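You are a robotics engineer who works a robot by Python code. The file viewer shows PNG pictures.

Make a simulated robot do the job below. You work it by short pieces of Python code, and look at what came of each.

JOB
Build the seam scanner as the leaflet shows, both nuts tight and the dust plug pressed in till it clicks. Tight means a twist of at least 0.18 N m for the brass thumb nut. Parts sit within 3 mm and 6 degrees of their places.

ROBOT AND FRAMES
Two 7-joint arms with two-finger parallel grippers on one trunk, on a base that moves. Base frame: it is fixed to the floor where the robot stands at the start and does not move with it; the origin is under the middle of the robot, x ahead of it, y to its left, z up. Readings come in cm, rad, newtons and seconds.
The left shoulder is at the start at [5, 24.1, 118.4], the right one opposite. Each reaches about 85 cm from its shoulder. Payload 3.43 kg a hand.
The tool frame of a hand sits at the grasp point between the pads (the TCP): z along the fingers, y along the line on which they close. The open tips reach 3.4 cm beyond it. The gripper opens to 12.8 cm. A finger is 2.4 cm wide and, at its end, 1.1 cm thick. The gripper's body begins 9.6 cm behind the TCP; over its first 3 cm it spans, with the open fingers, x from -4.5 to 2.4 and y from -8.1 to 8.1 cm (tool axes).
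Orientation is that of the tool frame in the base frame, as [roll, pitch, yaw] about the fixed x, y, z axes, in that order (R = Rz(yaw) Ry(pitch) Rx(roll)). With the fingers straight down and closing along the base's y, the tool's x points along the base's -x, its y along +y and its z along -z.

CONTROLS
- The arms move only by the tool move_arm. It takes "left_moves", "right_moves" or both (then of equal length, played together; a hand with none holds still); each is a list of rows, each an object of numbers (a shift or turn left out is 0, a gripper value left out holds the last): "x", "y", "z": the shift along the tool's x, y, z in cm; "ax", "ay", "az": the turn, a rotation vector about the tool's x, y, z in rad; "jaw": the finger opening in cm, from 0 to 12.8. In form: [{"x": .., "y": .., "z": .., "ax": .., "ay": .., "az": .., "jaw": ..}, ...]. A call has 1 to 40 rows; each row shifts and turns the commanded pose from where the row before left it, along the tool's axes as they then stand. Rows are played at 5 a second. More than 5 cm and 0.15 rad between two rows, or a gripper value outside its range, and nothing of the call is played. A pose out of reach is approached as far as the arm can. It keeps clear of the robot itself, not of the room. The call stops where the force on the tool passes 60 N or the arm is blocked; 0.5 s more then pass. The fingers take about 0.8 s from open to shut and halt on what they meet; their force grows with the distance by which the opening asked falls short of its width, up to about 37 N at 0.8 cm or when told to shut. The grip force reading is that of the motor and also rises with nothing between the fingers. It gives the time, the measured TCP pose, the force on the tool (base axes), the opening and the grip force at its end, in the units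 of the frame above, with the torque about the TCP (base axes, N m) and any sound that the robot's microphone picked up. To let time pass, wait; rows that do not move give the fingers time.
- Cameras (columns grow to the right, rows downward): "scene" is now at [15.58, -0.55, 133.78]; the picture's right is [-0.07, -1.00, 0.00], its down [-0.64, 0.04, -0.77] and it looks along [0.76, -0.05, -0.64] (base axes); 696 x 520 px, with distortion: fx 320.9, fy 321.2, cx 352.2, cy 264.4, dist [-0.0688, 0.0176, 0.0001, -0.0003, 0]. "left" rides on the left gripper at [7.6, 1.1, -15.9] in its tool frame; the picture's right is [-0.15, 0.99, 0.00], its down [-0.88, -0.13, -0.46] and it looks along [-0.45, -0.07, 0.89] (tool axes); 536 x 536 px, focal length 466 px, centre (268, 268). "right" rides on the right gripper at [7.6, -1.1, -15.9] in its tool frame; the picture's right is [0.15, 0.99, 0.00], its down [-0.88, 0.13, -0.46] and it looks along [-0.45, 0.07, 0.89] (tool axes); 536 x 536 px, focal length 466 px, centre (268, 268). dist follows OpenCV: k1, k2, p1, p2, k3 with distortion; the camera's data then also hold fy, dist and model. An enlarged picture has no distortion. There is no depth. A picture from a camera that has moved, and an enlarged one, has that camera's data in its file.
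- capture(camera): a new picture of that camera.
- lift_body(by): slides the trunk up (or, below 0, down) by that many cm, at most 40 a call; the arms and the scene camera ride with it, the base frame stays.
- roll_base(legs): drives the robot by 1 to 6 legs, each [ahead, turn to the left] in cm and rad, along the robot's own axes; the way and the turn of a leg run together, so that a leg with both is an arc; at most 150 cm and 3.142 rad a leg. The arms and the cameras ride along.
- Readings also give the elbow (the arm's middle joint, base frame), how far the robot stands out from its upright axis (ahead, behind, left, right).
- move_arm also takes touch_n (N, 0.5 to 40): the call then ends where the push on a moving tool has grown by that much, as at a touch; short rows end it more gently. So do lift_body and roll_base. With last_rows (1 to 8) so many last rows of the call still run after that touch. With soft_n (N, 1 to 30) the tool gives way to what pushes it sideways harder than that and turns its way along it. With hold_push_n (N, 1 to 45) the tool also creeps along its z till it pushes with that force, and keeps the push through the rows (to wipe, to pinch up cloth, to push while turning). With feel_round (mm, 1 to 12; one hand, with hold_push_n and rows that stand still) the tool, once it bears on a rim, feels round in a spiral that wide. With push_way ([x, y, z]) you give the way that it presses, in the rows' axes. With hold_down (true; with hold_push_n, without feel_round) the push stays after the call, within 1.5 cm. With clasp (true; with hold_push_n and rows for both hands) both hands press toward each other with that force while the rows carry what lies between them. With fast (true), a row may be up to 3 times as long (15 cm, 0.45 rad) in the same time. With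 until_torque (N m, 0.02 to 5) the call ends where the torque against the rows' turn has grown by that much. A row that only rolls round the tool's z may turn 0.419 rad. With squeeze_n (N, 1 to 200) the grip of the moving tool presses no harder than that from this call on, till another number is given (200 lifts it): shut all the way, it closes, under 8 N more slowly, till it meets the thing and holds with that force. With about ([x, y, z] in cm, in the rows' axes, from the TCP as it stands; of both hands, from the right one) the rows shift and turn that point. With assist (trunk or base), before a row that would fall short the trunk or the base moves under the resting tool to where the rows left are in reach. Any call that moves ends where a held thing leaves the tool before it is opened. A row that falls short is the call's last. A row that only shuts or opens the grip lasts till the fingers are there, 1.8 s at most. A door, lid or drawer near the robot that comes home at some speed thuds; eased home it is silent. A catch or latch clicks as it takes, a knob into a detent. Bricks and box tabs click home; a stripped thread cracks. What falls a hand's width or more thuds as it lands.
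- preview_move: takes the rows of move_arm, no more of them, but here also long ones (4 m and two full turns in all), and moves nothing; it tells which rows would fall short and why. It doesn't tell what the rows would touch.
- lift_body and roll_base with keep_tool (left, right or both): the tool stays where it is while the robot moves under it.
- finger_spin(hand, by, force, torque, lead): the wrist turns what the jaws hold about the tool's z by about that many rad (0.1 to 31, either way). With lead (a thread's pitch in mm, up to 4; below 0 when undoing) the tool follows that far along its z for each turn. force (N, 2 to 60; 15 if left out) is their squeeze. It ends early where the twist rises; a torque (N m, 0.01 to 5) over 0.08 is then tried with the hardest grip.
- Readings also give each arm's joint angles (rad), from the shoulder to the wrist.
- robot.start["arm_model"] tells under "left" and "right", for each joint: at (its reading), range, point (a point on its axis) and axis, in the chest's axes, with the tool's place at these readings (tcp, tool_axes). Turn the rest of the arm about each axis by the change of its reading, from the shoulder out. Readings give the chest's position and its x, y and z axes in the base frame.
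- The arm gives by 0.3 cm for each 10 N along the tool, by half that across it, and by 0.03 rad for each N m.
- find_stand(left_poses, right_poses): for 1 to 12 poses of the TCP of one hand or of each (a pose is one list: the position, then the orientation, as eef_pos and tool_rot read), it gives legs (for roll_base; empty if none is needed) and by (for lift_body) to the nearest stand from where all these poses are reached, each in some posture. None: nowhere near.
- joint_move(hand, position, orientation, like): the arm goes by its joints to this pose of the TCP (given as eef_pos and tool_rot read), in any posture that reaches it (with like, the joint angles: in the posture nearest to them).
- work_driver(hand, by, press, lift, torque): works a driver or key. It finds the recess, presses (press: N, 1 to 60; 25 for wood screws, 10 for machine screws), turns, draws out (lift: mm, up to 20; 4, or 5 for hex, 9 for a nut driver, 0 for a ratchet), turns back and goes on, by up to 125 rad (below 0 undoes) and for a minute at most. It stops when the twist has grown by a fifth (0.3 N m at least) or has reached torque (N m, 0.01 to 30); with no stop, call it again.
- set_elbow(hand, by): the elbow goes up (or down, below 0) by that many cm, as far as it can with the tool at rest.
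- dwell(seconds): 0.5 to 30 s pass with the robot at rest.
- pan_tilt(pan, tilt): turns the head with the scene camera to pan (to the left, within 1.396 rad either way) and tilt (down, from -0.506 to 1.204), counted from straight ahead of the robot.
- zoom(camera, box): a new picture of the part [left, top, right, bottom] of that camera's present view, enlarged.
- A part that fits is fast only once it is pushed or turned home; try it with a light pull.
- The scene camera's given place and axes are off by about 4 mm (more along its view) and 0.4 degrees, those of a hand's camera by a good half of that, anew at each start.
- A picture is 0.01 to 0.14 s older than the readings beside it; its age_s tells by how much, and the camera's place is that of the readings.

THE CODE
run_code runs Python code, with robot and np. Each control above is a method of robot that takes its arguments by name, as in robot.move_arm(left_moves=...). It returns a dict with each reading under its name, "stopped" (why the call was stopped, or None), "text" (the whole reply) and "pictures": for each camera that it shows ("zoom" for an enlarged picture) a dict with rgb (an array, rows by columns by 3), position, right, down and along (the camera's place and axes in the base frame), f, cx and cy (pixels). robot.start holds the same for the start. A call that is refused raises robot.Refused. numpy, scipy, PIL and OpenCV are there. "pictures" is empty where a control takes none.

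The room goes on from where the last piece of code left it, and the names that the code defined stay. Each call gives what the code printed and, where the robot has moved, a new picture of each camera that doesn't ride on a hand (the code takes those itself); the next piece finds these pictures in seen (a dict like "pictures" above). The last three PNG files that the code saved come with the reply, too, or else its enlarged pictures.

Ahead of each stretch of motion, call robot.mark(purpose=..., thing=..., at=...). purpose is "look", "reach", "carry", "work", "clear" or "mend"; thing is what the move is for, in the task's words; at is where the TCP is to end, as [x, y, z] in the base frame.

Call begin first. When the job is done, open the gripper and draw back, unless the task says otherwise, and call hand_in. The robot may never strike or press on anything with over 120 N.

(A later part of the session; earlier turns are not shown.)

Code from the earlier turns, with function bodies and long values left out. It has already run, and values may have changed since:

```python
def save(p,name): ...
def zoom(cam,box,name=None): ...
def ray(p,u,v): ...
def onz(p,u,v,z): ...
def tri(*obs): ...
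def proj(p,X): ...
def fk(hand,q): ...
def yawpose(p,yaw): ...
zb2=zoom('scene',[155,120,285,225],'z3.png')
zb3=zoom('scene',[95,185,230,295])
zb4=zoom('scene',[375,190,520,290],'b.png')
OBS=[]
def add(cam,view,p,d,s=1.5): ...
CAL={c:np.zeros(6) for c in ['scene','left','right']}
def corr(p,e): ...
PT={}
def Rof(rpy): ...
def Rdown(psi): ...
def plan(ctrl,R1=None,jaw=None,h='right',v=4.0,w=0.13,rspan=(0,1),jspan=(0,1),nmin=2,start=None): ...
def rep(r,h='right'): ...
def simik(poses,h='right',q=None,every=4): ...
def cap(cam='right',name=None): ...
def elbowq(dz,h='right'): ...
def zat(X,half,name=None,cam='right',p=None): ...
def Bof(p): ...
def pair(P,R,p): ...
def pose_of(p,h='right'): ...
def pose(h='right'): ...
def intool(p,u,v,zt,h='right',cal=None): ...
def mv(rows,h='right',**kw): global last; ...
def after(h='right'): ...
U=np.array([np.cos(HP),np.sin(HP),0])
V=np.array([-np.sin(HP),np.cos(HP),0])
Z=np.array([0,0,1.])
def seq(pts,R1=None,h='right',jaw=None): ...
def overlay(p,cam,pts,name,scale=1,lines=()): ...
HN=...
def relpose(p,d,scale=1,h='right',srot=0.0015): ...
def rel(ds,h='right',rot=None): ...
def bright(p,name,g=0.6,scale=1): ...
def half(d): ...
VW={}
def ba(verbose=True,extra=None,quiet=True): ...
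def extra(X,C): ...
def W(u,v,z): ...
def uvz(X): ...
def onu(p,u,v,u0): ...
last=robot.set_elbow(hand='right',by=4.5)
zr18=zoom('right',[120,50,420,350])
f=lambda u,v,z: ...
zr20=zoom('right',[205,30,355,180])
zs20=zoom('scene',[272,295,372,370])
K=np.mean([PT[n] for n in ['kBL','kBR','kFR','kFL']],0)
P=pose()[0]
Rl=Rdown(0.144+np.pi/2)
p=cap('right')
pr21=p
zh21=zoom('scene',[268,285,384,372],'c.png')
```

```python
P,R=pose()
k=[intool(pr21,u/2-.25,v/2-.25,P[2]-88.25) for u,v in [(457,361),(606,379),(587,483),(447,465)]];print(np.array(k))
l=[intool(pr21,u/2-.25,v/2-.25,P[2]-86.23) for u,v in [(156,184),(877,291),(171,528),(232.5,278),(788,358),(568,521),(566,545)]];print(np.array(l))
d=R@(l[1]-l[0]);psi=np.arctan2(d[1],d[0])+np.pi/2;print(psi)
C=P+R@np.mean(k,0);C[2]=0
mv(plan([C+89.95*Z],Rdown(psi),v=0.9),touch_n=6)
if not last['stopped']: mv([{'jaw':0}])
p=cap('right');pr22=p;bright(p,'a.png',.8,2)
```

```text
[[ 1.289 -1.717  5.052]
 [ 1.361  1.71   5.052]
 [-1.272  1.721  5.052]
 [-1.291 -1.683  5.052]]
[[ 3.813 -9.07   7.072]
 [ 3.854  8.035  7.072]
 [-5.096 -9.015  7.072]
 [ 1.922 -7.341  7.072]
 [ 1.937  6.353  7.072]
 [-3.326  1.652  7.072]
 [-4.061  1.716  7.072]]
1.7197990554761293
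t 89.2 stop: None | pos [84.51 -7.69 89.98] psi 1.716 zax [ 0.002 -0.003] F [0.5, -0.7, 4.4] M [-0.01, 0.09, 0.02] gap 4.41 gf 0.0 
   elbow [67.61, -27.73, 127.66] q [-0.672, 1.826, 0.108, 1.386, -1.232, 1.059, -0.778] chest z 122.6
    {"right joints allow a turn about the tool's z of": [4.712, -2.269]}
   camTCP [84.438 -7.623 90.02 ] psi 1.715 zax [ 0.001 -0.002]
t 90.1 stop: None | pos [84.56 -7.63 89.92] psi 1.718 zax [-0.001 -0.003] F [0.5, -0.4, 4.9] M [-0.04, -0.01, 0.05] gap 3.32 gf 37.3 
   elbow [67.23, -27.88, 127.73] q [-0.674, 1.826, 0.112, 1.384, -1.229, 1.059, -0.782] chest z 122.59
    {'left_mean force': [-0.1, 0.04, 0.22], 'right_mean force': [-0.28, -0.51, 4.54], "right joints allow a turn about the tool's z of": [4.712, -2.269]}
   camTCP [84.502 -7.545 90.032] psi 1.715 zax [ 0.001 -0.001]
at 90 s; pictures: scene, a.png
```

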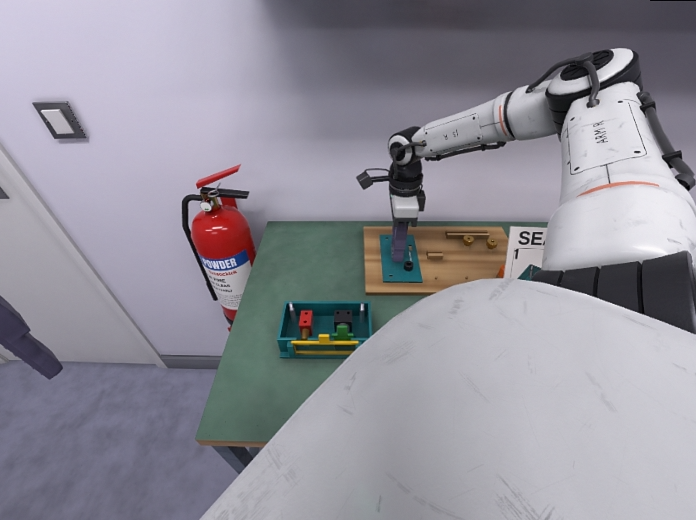

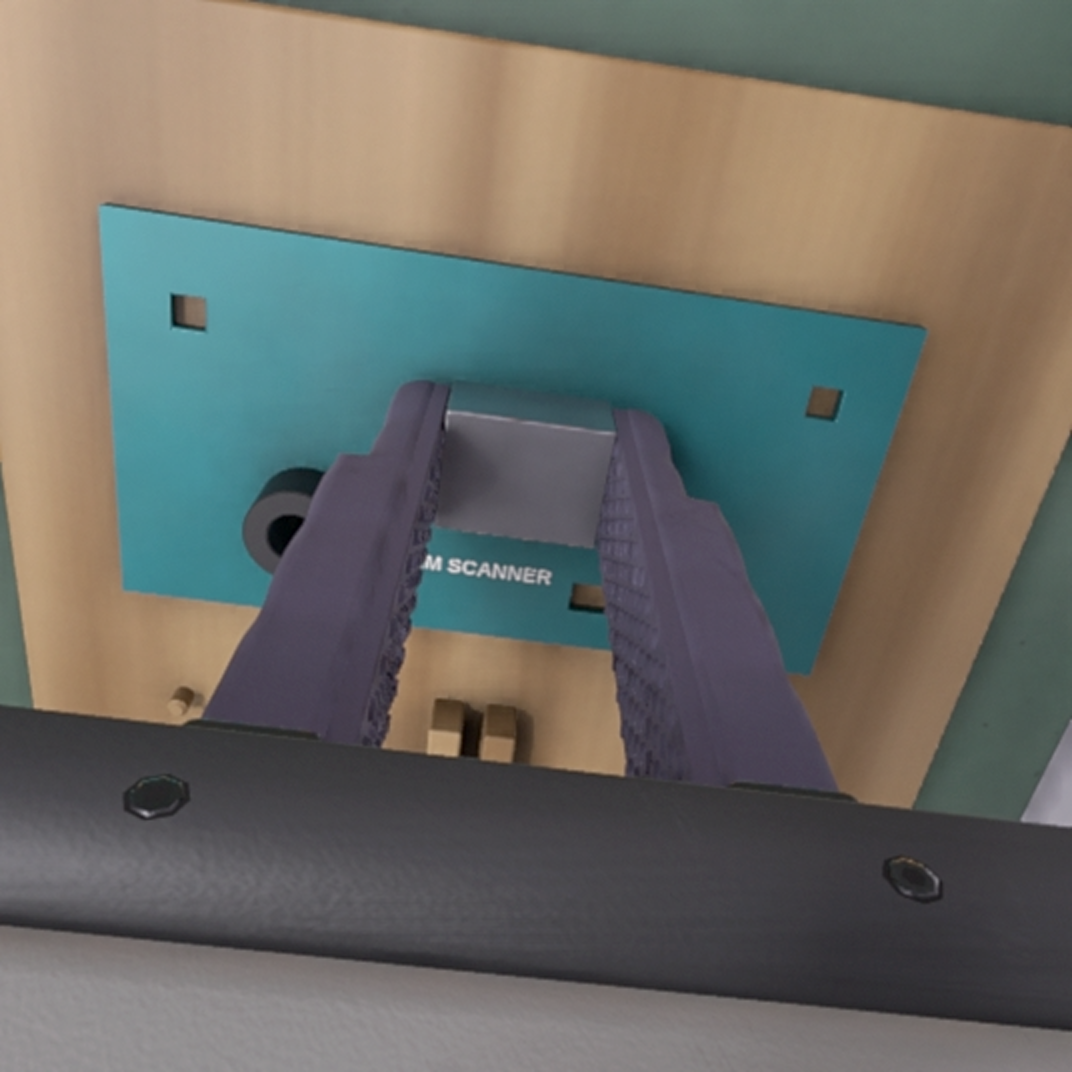

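```python
for zt in [3.5,3.75]:
    lL=intool(pr22,189/2-.25,312.5/2-.25,zt);lR=intool(pr22,824/2-.25,403.5/2-.25,zt);print(lL,lR,np.linalg.norm(lL-lR),np.linalg.norm(PT['studL']-PT['studR']))
zt=3.68;lL=intool(pr22,189/2-.25,312.5/2-.25,zt);lR=intool(pr22,824/2-.25,403.5/2-.25,zt)
d=PT['studR']-PT['studL'];e=lR-lL;psi=np.arctan2(d[1],d[0])+np.pi/2-np.arctan2(e[0],e[1]);print(psi)
Rb=Rdown(psi);T=(PT['studL']+PT['studR'])/2-Rb@((lL+lR)/2);T[2]=0;print(T,Rb@e,d)
robot.mark(purpose='carry',thing='lid',at=list(T+93.4*Z))
P=pose()[0]
rows=plan([P+3*Z,[P[0],P[1],100],T+100.5*Z,T+96.6*Z],Rb,rspan=(.15,.9),w=.14);simik(plan.poses)
mv(rows)
p=cap('right');pr23=p;overlay(p,'right',[PT[n] for n in HN],'a.png',2)
zs23=zoom('scene',[266,275,386,365]);bright(zs23,'c.png',.8,2)
```

```text
[ 1.986 -7.202  3.5  ] [1.971 6.251 3.5  ] 13.452957441835371 13.627574836204836
[ 1.912 -7.286  3.75 ] [1.897 6.344 3.75 ] 13.629131463708086 13.627574836204836
0.15290571705155914
[61.254  4.133  0.   ] [  2.053 -13.424   0.   ] [  2.06  -13.471  -0.008]
0 [84.5 -7.5 91.3] [-0.58  1.81  0.07  1.41 -1.26  1.11 -0.76] elb [ 67.2 -28.4 127.8] err 0.0000
4 [80.6 -5.6 99.5] [-0.16  1.87 -0.13  1.6  -1.27  1.28 -0.26] elb [ 65.8 -30.4 131.1] err 0.0000
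8 [ 73.6  -2.1 100.2] [-0.21  2.   -0.09  1.83 -1.22  1.18  0.5 ] elb [ 65.  -28.8 134.6] err 0.0000
12 [66.1  1.7 99.9] [-0.36  2.18  0.04  2.02 -1.16  1.02  1.27] elb [ 64.1 -24.3 138.5] err 0.0000
15 [61.3  4.1 96.6] [-0.56  2.31  0.15  2.09 -1.19  0.85  1.6 ] elb [ 63.7 -18.8 139.5] err 0.0000
t 93.8 stop: None | pos [61.21  4.05 96.49] psi 0.152 zax [-0.007 -0.   ] F [-0.5, -0.4, -2.5] M [-0.02, 0.0, -0.01] gap 3.32 gf 36.9 
   elbow [63.86, -18.64, 139.47] q [-0.567, 2.313, 0.145, 2.087, -1.182, 0.843, 1.597] chest z 122.78
    {"right joints allow a turn about the tool's z of": [1.571, -4.712]}
   camTCP [61.27   4.173 96.529] psi 0.152 zax [-0.005 -0.002]
at 94 s; pictures: scene, a.png, c.png
```

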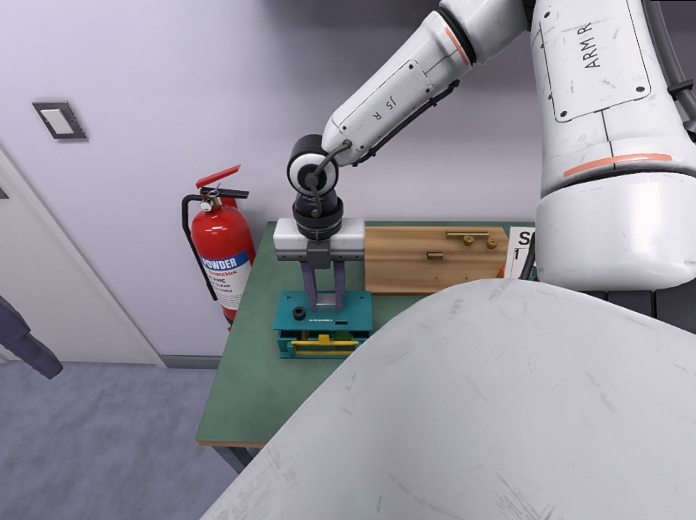

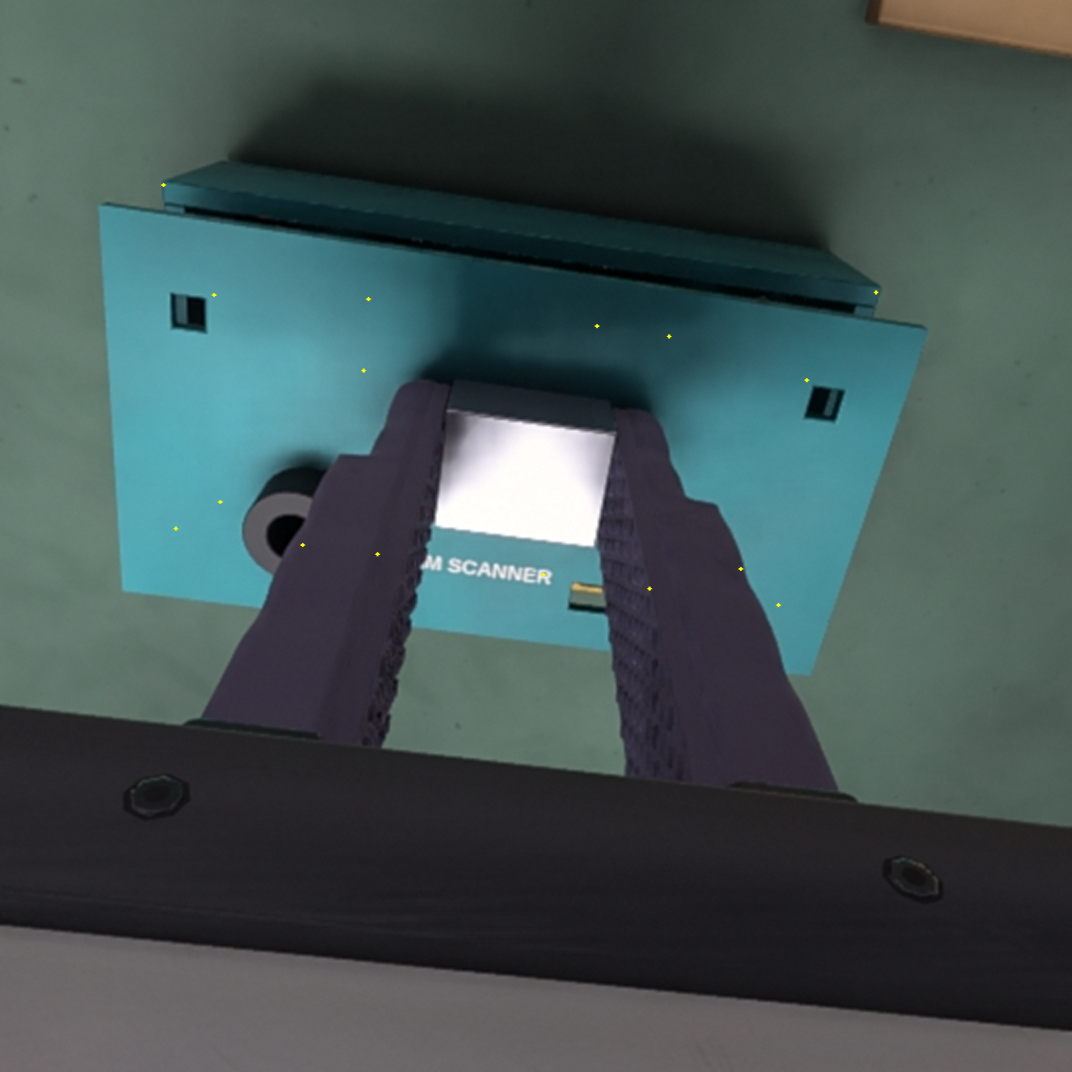

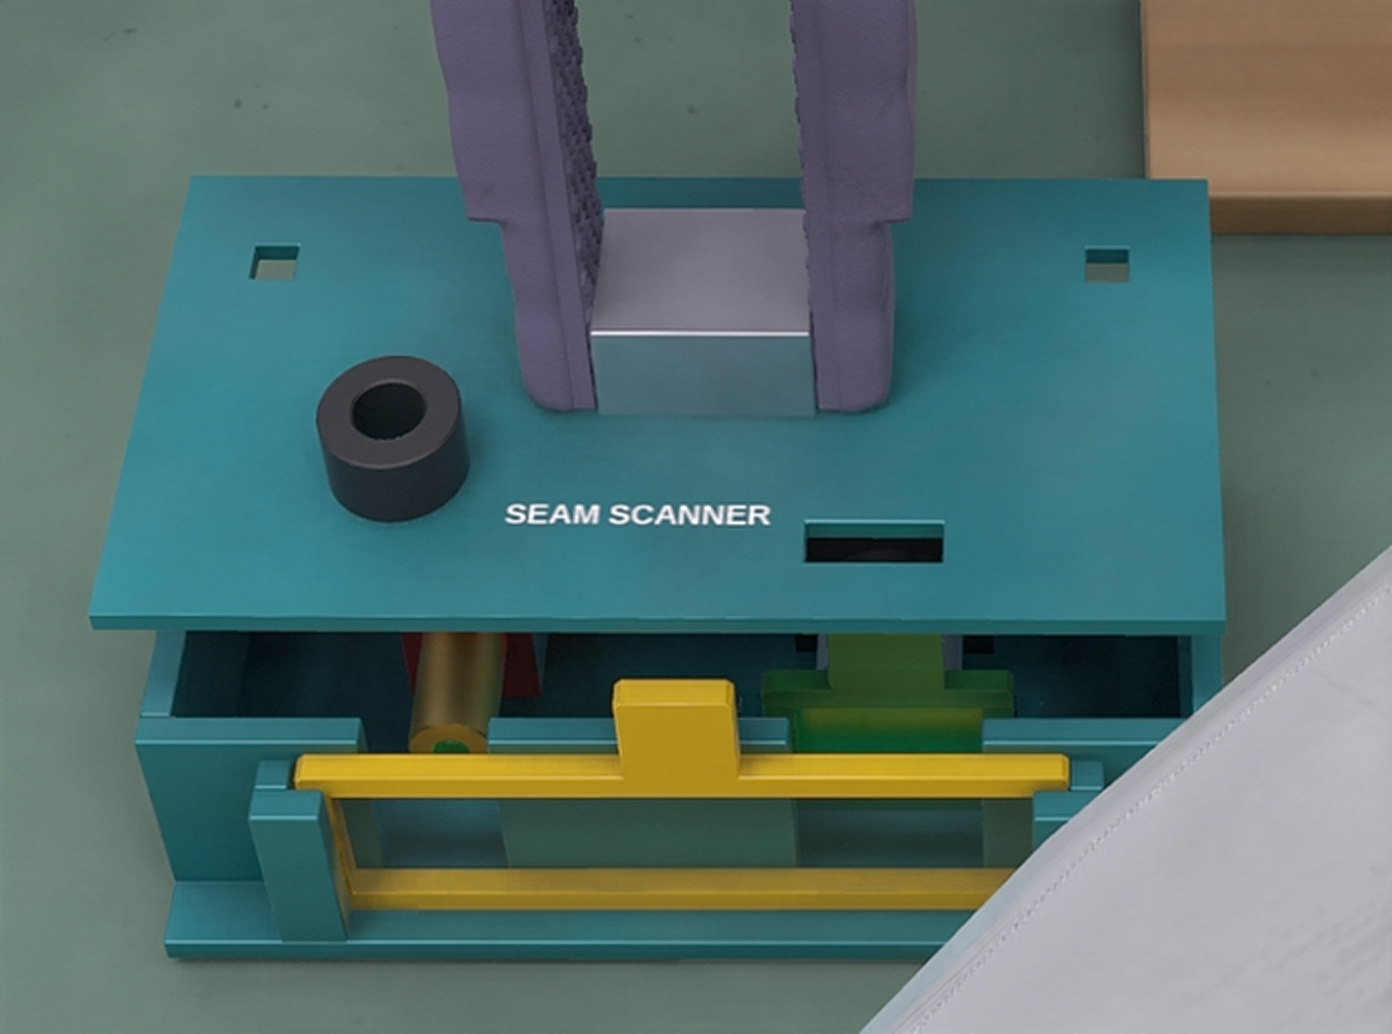

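```python
zA=zoom('right',[35,70,135,170]);bright(zA,'a.png',.7,1);zB=zoom('right',[380,120,480,220]);bright(zB,'b.png',.7,1)
c=corr(zh21,CAL['scene']);print('green tab',uvz(onz(c,414.5,251.5,91.63)),uvz(onz(c,475.5,251.5,91.63)),'yellow tab',uvz(onz(c,305.5,304.5,91.2)),uvz(onz(c,367.5,304.5,91.2)),'studs',uvz(onz(c,140,104.5,91.19)),uvz(onz(c,562.5,105,91.19)),'wall',uvz(onz(c,59,323.5,89.41)))
```

```text
green tab [57.123 -7.122 91.63 ] [57.126 -8.933 91.63 ] yellow tab [55.554 -3.98  91.2  ] [55.558 -5.795 91.2  ] studs [63.141  1.989 91.19 ] [ 63.135 -11.62   91.19 ] wall [56.076  3.639 89.41 ]
at 94 s; pictures: a.png, b.png
```

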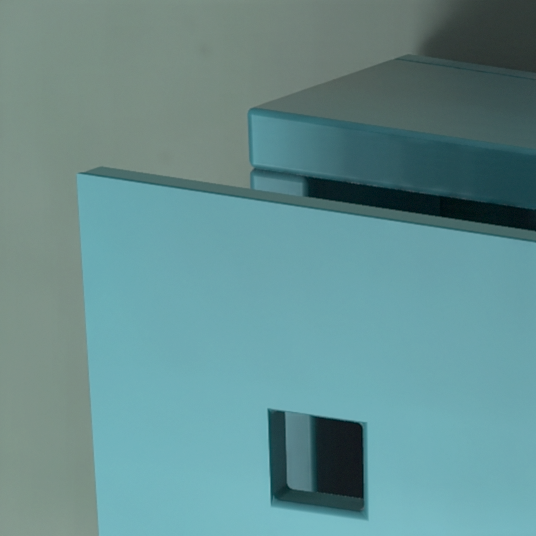

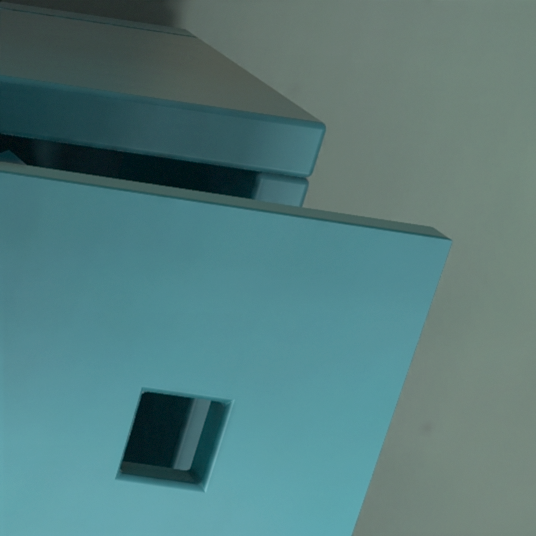

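```python
def lidoff(zA,zB,wl,wr,ll=(77,173),lr=(452,240)):
    P,R=pose();a=corr(zA,CAL['right']);b=corr(zB,CAL['right'])
    w1=uvz(onz(a,wl[0]+.5,wl[1]+.5,89.41));w2=uvz(onz(b,wr[0]+.5,wr[1]+.5,89.41))
    l1=uvz(P+R@intool(zA,*ll,3.74));l2=uvz(P+R@intool(zB,*lr,3.74))
    h1=uvz(P+R@intool(zA,319,464,3.74));h2=uvz(P+R@intool(zB,174,440,3.74))
    print('wall',w1,w2,'\nlid ',l1,l2,'\nneed',w1-l1,w2-l2,'\nholes',h1,h2,'hole-edge',l1-h1,l2-h2,'stud-edge',uvz(PT['wallBL']-PT['studL']),uvz(PT['wallBR']-PT['studR']))
lidoff(zA,zB,(248,108),(326,124))
c=corr(zs23,CAL['scene']);f=lambda u,v,z: uvz(onz(c,(u+.5)/2,(v+.5)/2,z))
print('scene: lid front',f(90,616,92.79),f(1225,620,92.79),'holes',f(275,262,92.79),f(1107,264,92.79),'slot',f(805,562,92.79),f(944,520,92.79),'wallFL',f(135,742,89.41))
```

```text
wall [65.085  3.64  89.41 ] [ 65.115 -13.408  89.41 ] 
lid  [65.008  3.714 92.758] [ 64.949 -13.327  92.782] 
need [ 0.077 -0.073 -3.348] [ 0.166 -0.081 -3.372] 
holes [63.087  2.005 92.77 ] [ 63.05  -11.638  92.789] hole-edge [ 1.921  1.708 -0.012] [ 1.899 -1.688 -0.007] stud-edge [ 1.882  1.655 -1.779] [ 1.882 -1.663 -1.768]
scene: lid front [56.024  3.747 92.79 ] [ 55.984 -13.184  92.79 ] holes [62.976  2.03  92.79 ] [ 62.945 -11.538  92.79 ] slot [57.025 -6.886 92.79 ] [57.81  -8.972 92.79 ] wallFL [56.07  3.65 89.41]
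at 94 s; pictures: none, as the robot has not moved
```

```python
mv(rel([-.06*V-.3*Z,-.3*Z,-.25*Z,-.2*Z+.03*U,.1*U-.05*Z],rot=[0,0,.004]),touch_n=5)
zA=zoom('right',[35,70,135,170]);bright(zA,'a.png',.7,1);zB=zoom('right',[380,120,480,220]);bright(zB,'b.png',.7,1)
zs24=zoom('scene',[266,275,386,365]);bright(zs24,'c.png',.8,2)
```

```text
t 95.0 stop: None | pos [61.36  4.16 95.35] psi 0.155 zax [-0.007 -0.   ] F [0.2, 0.2, -1.4] M [-0.01, -0.01, 0.01] gap 3.32 gf 37.0 
   elbow [63.96, -18.05, 139.16] q [-0.602, 2.316, 0.141, 2.08, -1.201, 0.813, 1.604] chest z 122.78
    {"right joints allow a turn about the tool's z of": [1.571, -4.712]}
   camTCP [61.357  4.155 95.197] psi 0.154 zax [-0.004 -0.002]
at 95 s; pictures: scene, a.png, b.png, c.png
```

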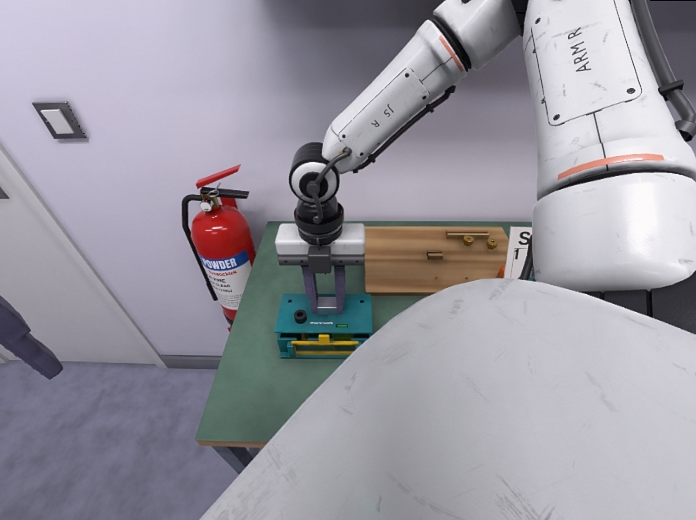

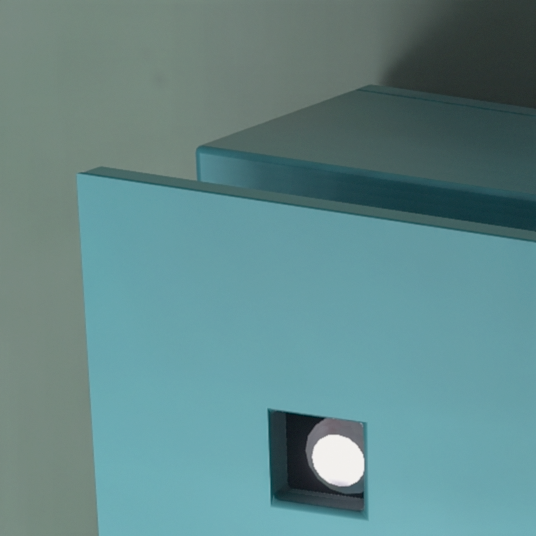

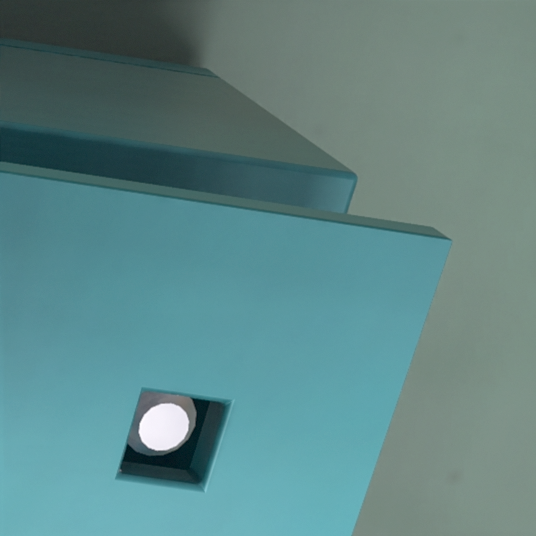

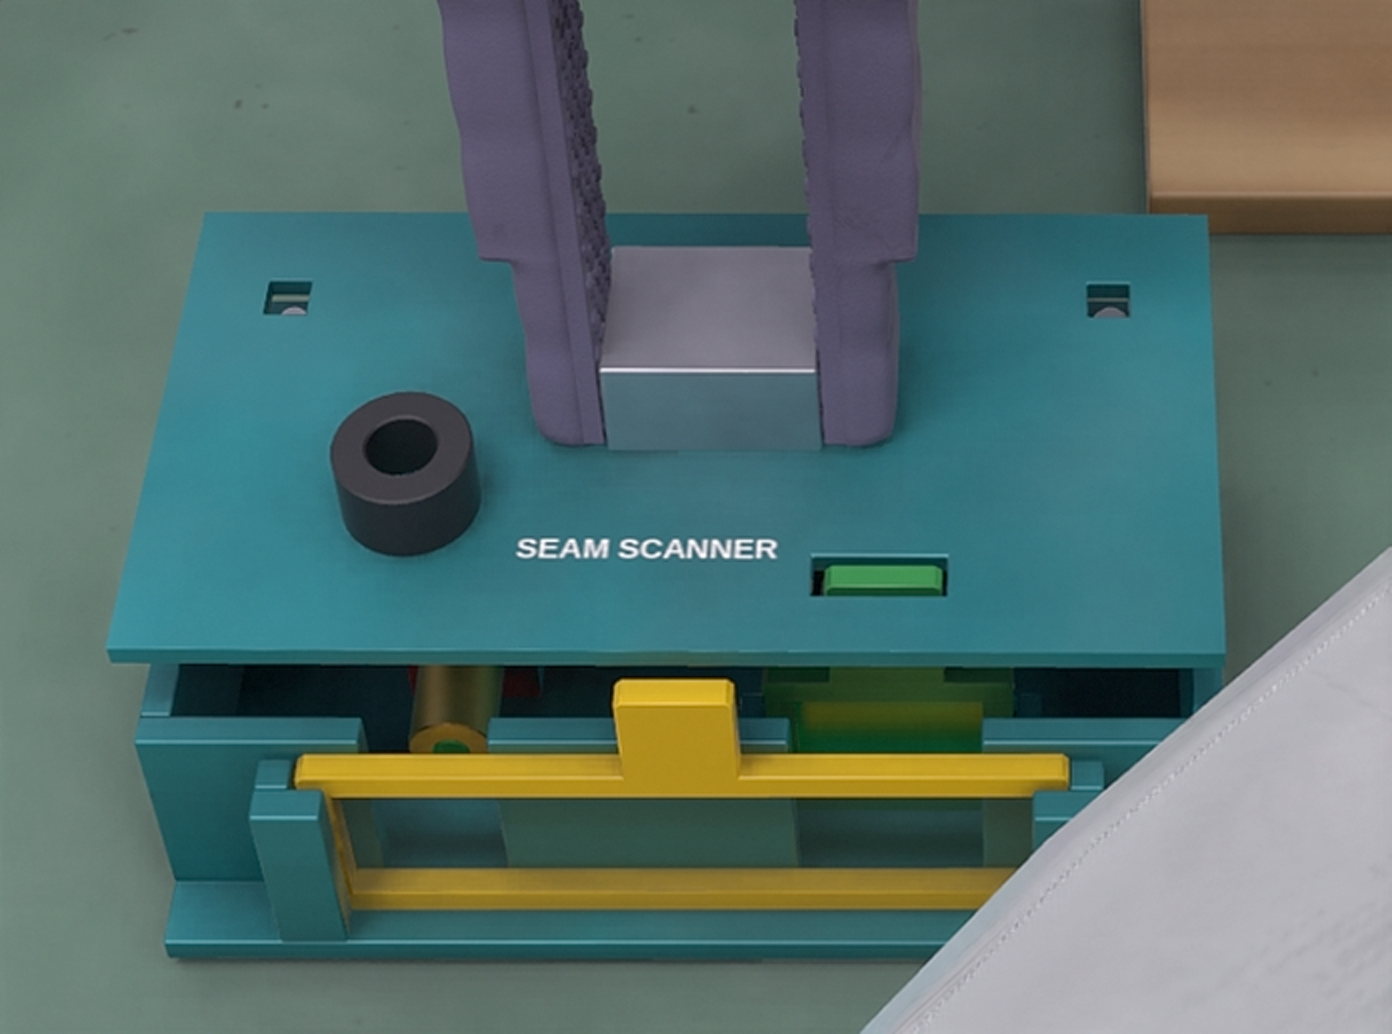

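```python
mv(rel([-.04*V-.1*Z,-.15*Z,-.25*Z,-.35*Z,-.4*Z,-.3*Z,-.2*Z,-.15*Z,-.15*Z,-.1*Z,-.1*Z]),touch_n=7)
p=cap('right','a.png')
zs25=zoom('scene',[266,275,386,365]);bright(zs25,'c.png',.8,2)
```

```text
t 97.7 stop: stopped in row 11 (right hand): the force on the tool changed by as much as was asked; the commanded pose now lies on the row's line, as far along as the tool got | pos [61.45  3.92 93.36] psi 0.153 zax [-0.002 -0.001] F [-0.3, 0.7, -0.1] M [-0.23, -0.02, 0.1] gap 3.32 gf 36.6 
   elbow [64.33, -16.98, 138.23] q [-0.661, 2.328, 0.138, 2.073, -1.243, 0.759, 1.635] chest z 122.77
    {"right joints allow a turn about the tool's z of": [1.571, -4.712], 'stopped in row 11 (right hand)': "the force on the tool changed by as much as was asked; the commanded pose now lies on the row's line, as far along as the tool got"}
   camTCP [61.564  4.111 93.533] psi 0.153 zax [-0.    -0.001]
at 98 s; pictures: scene, a.png, c.png
```

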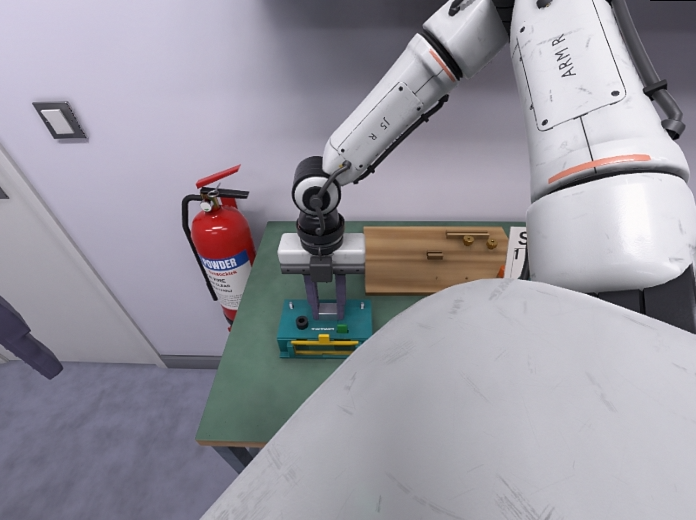

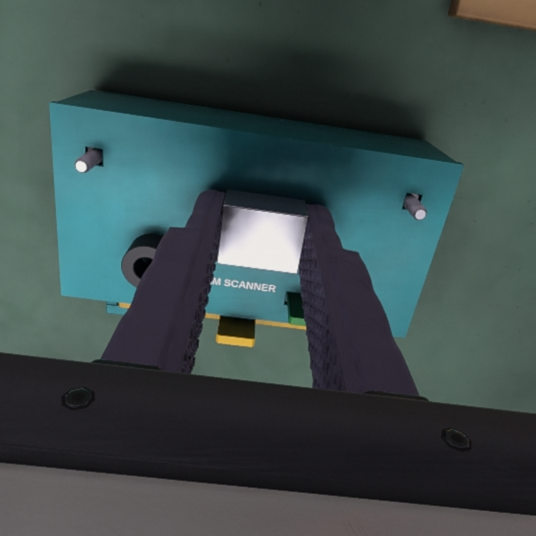

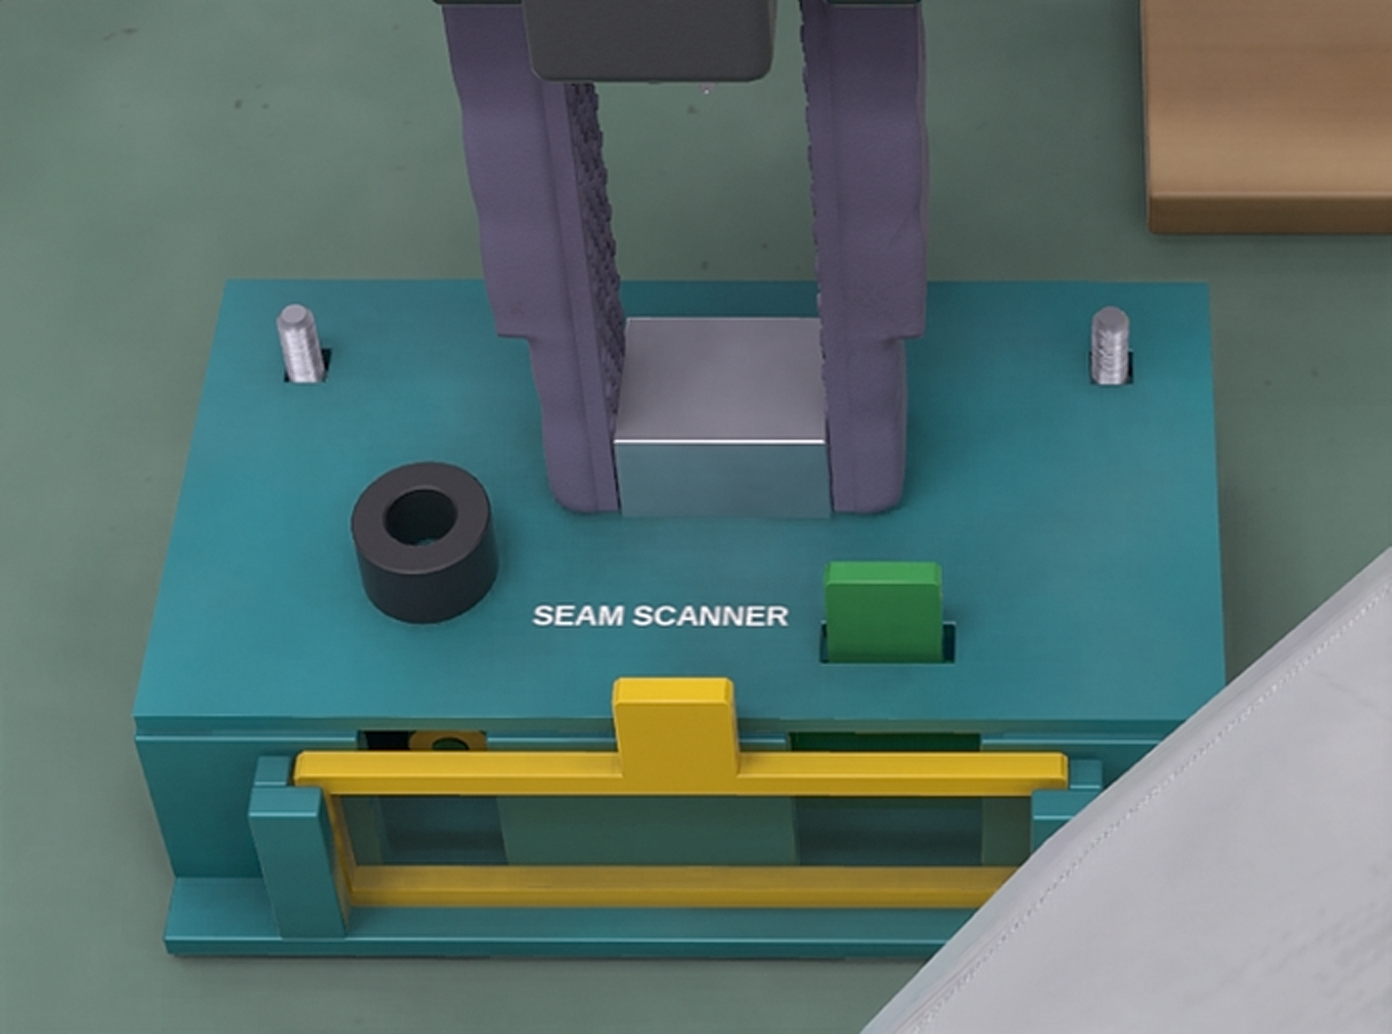

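```python
OBS[:]=[o for o in OBS if o[3] not in('kBL','kBR','kFR','kFL')]
ba(extra=extra,verbose=['nut1','nut2','plug','studL','studR','camh1','lidBL'])
c=corr(zr18,CAL['right']+VW['r18']);f=lambda u,v,z: uvz(onz(c,(u+.5)/2,(v+.5)/2,z))
print('nut rim',f(175,470,87.94),f(369,476,87.94),'rack front top',f(436,500,87.1))
N=PT['nut1'].copy();N[2]=0;P=pose()[0]
rows=plan([P+5*Z,[76,-4,100],N+99*Z,N+93*Z],Rdown(3.0),jaw=4.0,rspan=(.04,.85),w=.145,start=(P+3*Z,pose()[1]));q=simik(plan.poses)
simik([(N+90.5*Z,Rdown(3.0))],q=q)
```

```text
scene [ 0.049 -0.178 -0.219] [-0.139 -0.254  0.254] +- [0.068 0.121 0.106] [0.075 0.057 0.05 ]
left [-0.101  0.045 -0.314] [-0.137  0.042 -0.041] +- [0.133 0.134 0.166] [0.148 0.144 0.133]
right [ 0.24  -0.091  0.269] [ 0.002 -0.01   0.149] +- [0.037 0.07  0.128] [0.092 0.084 0.071]
s4 1.23 [('plug', [4.6, 2.1])]
camh1 [ 80.935 -17.81   89.297] uv 77.25 -30.01 [0.04 0.04 0.15]
lidBL [91.861 -2.713 86.203] uv 90.36 -16.77 [0.11 0.05 0.16]
nut1 [ 91.82  -25.091  87.897] uv 86.88 -38.88 [0.04 0.04 0.16]
nut2 [ 91.487 -30.922  87.895] uv 85.66 -44.59 [0.05 0.05 0.16]
plug [ 80.431 -31.571  89.531] uv 74.64 -43.54 [0.04 0.05 0.16]
studL [62.056 11.628 91.181] uv 63.11 1.97 [0.04 0.03 0.14]
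studR [64.116 -1.843 91.174] uv 63.07 -11.66 [0.03 0.03 0.14]
nut rim [ 85.616 -39.009  87.94 ] [ 88.159 -38.705  87.94 ] rack front top [ 89.067 -39.166  87.1  ]
0 [62.2  3.8 97.6] [-0.52  2.3   0.13  2.08 -1.16  0.88  1.56] elb [ 63.6 -19.8 139.8] err 0.0000
4 [69.5 -0.4 99.3] [-0.3   2.06 -0.03  1.95 -1.22  1.1   0.81] elb [ 64.9 -27.  136.1] err 0.0000
8 [75.  -4.5 99.7] [-0.05  1.92 -0.23  1.82 -1.28  1.22  0.04] elb [ 64.9 -31.1 132.9] err 0.0000
12 [79.5 -9.1 99.7] [ 0.17  1.91 -0.48  1.7  -1.26  1.25 -0.74] elb [ 64.2 -33.4 132.3] err 0.0000
16 [ 83.7 -14.3  99.5] [ 0.31  1.91 -0.68  1.55 -1.22  1.25 -1.53] elb [ 63.6 -34.7 132. ] err 0.0000
20 [ 88.9 -21.2  98.3] [ 0.41  1.87 -0.86  1.28 -1.17  1.26 -2.39] elb [ 63.8 -35.4 130.3] err 0.0000
23 [ 91.8 -25.1  93. ] [ 0.41  1.74 -0.95  1.05 -1.14  1.2  -2.6 ] elb [ 65.1 -34.4 126.7] err 0.0000
0 [ 91.8 -25.1  90.5] [ 0.4   1.7  -0.98  1.03 -1.14  1.16 -2.61] elb [ 65.4 -34.  125.4] err 0.0000
at 98 s; pictures: none, as the robot has not moved
```

```python
robot.mark(purpose='clear',thing='lid',at=list(P+3.2*Z))
mv([{'jaw':4.1}]+rel([[0,0,.6],[0,0,1.2],[0,0,1.4]]))
pr26=cap('right');zr26=zoom('right',[60,90,300,330])
robot.mark(purpose='reach',thing='brass thumb nut',at=list(N+90.5*Z))
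mv(plan([P+5*Z,[76,-4,100],N+99*Z,N+93*Z],Rdown(3.05),jaw=3.6,rspan=(.04,.85),w=.145))
p=cap('right','a.png');zr27=zoom('right',[180,110,360,290]);bright(zr27,'b.png',.7,1)
zh27=zoom('scene',[268,285,384,372],'c.png')
```

```text
t 99.1 stop: None | pos [61.44  4.01 96.81] psi 0.153 zax [-0.002  0.   ] F [0.0, 0.5, 0.3] M [-0.02, -0.01, 0.02] gap 4.12 gf 0.0 
   elbow [63.61, -18.84, 139.7] q [-0.55, 2.313, 0.134, 2.093, -1.18, 0.845, 1.593] chest z 122.78
    {"right joints allow a turn about the tool's z of": [1.571, -4.712]}
   camTCP [61.282  4.086 96.741] psi 0.154 zax [-0.002 -0.   ]
t 104.5 stop: None | pos [ 91.92 -24.97  92.94] psi 3.052 zax [-0.002  0.001] F [-0.2, 0.0, 0.2] M [-0.03, 0.04, 0.02] gap 3.56 gf 0.0 
   elbow [65.07, -34.36, 126.24] q [0.389, 1.737, -0.929, 1.038, -1.141, 1.206, -2.658] chest z 122.78
    {"right joints allow a turn about the tool's z of": [5.76, -0.349]}
   camTCP [ 91.981 -25.057  92.853] psi 3.050 zax [-0.002  0.001]
at 104 s; pictures: scene, a.png, b.png, c.png
```

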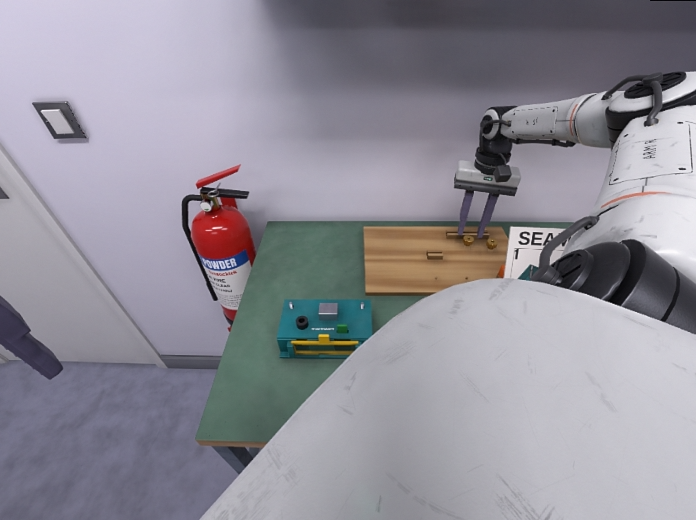

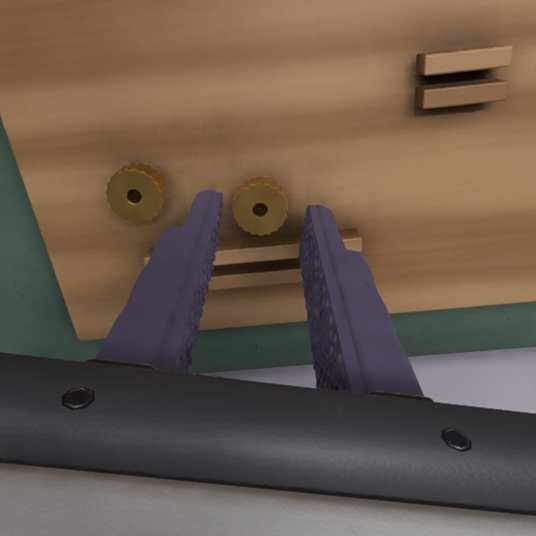

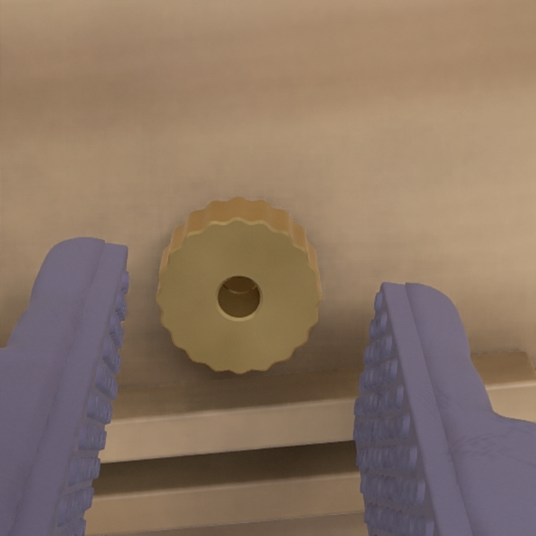

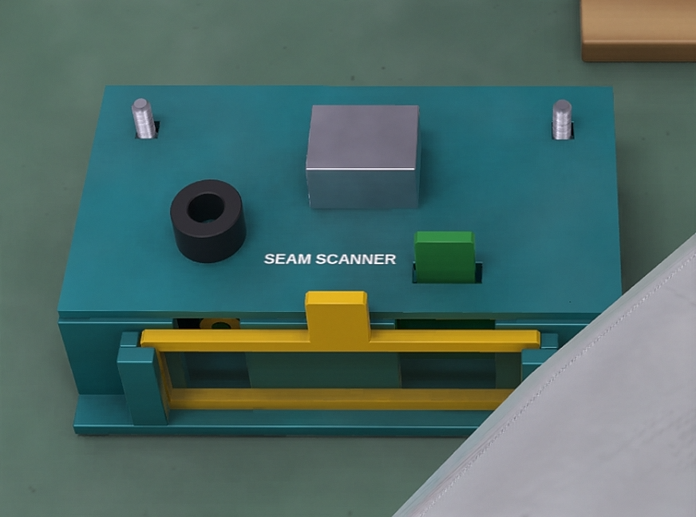

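```python
zr27b=zoom('right',[80,140,190,250])
P,R=pose();t=intool(zr27,239,298,P[2]-87.9);print(t)
C=P+R@t;C[2]=0;print(C)
mv(plan([C+92*Z,C+90.35*Z],Rdown(3.05),v=0.8),touch_n=5)
zr28=zoom('right',[180,110,360,290]);bright(zr28,'b.png',.7,1)
zs28=zoom('scene',[425,205,515,273],'c.png')
```

```text
[ 0.13  -0.101  4.953]
[ 91.831 -25.142   0.   ]
t 106.1 stop: None | pos [ 91.87 -25.23  90.51] psi 3.052 zax [-0.    -0.002] F [0.4, 0.0, 0.5] M [0.04, 0.0, 0.01] gap 3.56 gf 0.1 
   elbow [65.45, -33.85, 125.42] q [0.374, 1.702, -0.96, 1.025, -1.131, 1.155, -2.667] chest z 122.78
    {"right joints allow a turn about the tool's z of": [5.76, -0.349]}
   camTCP [ 91.887 -25.111  90.436] psi 3.051 zax [-0.002  0.001]
at 106 s; pictures: scene, b.png, c.png
```

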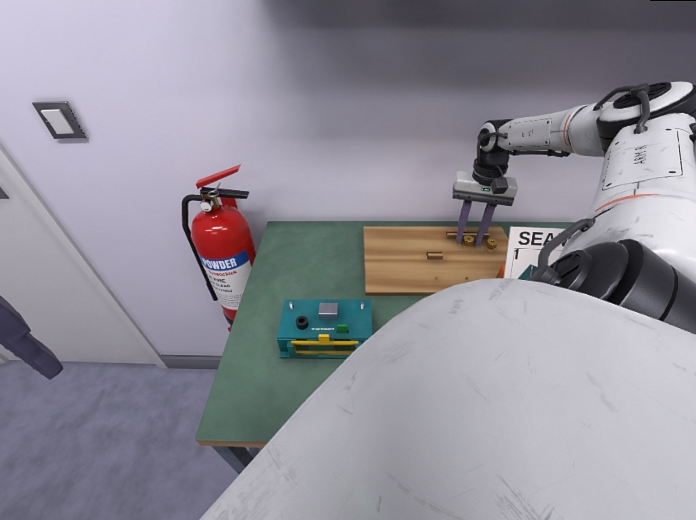

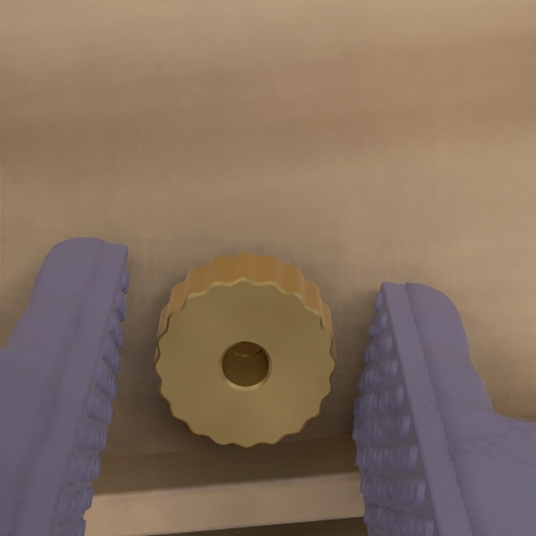

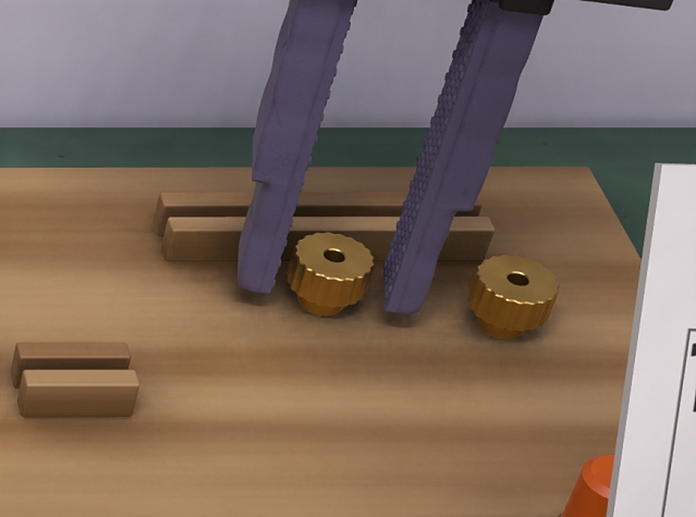

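```python
mv([{'jaw':0}])
zr28=zoom('right',[180,110,360,290]);bright(zr28,'b.png',.7,1)
bright(pr26,'a.png',.7,2);bright(zr26,'c.png',.7,2)
```

```text
t 106.9 stop: None | pos [ 91.88 -25.23  90.51] psi 3.052 zax [-0.    -0.002] F [0.0, -1.3, 0.5] M [0.0, 0.0, 0.01] gap 2.44 gf 37.1 
   elbow [65.45, -33.85, 125.42] q [0.374, 1.702, -0.96, 1.023, -1.131, 1.155, -2.667] chest z 122.78
    {'left_mean force': [-0.25, 0.0, -0.06], 'right_mean force': [0.05, -0.32, 0.29], "right joints allow a turn about the tool's z of": [5.76, -0.349]}
   camTCP [ 91.899 -25.112  90.437] psi 3.051 zax [-0.002  0.001]
at 107 s; pictures: scene, b.png, a.png, c.png
```

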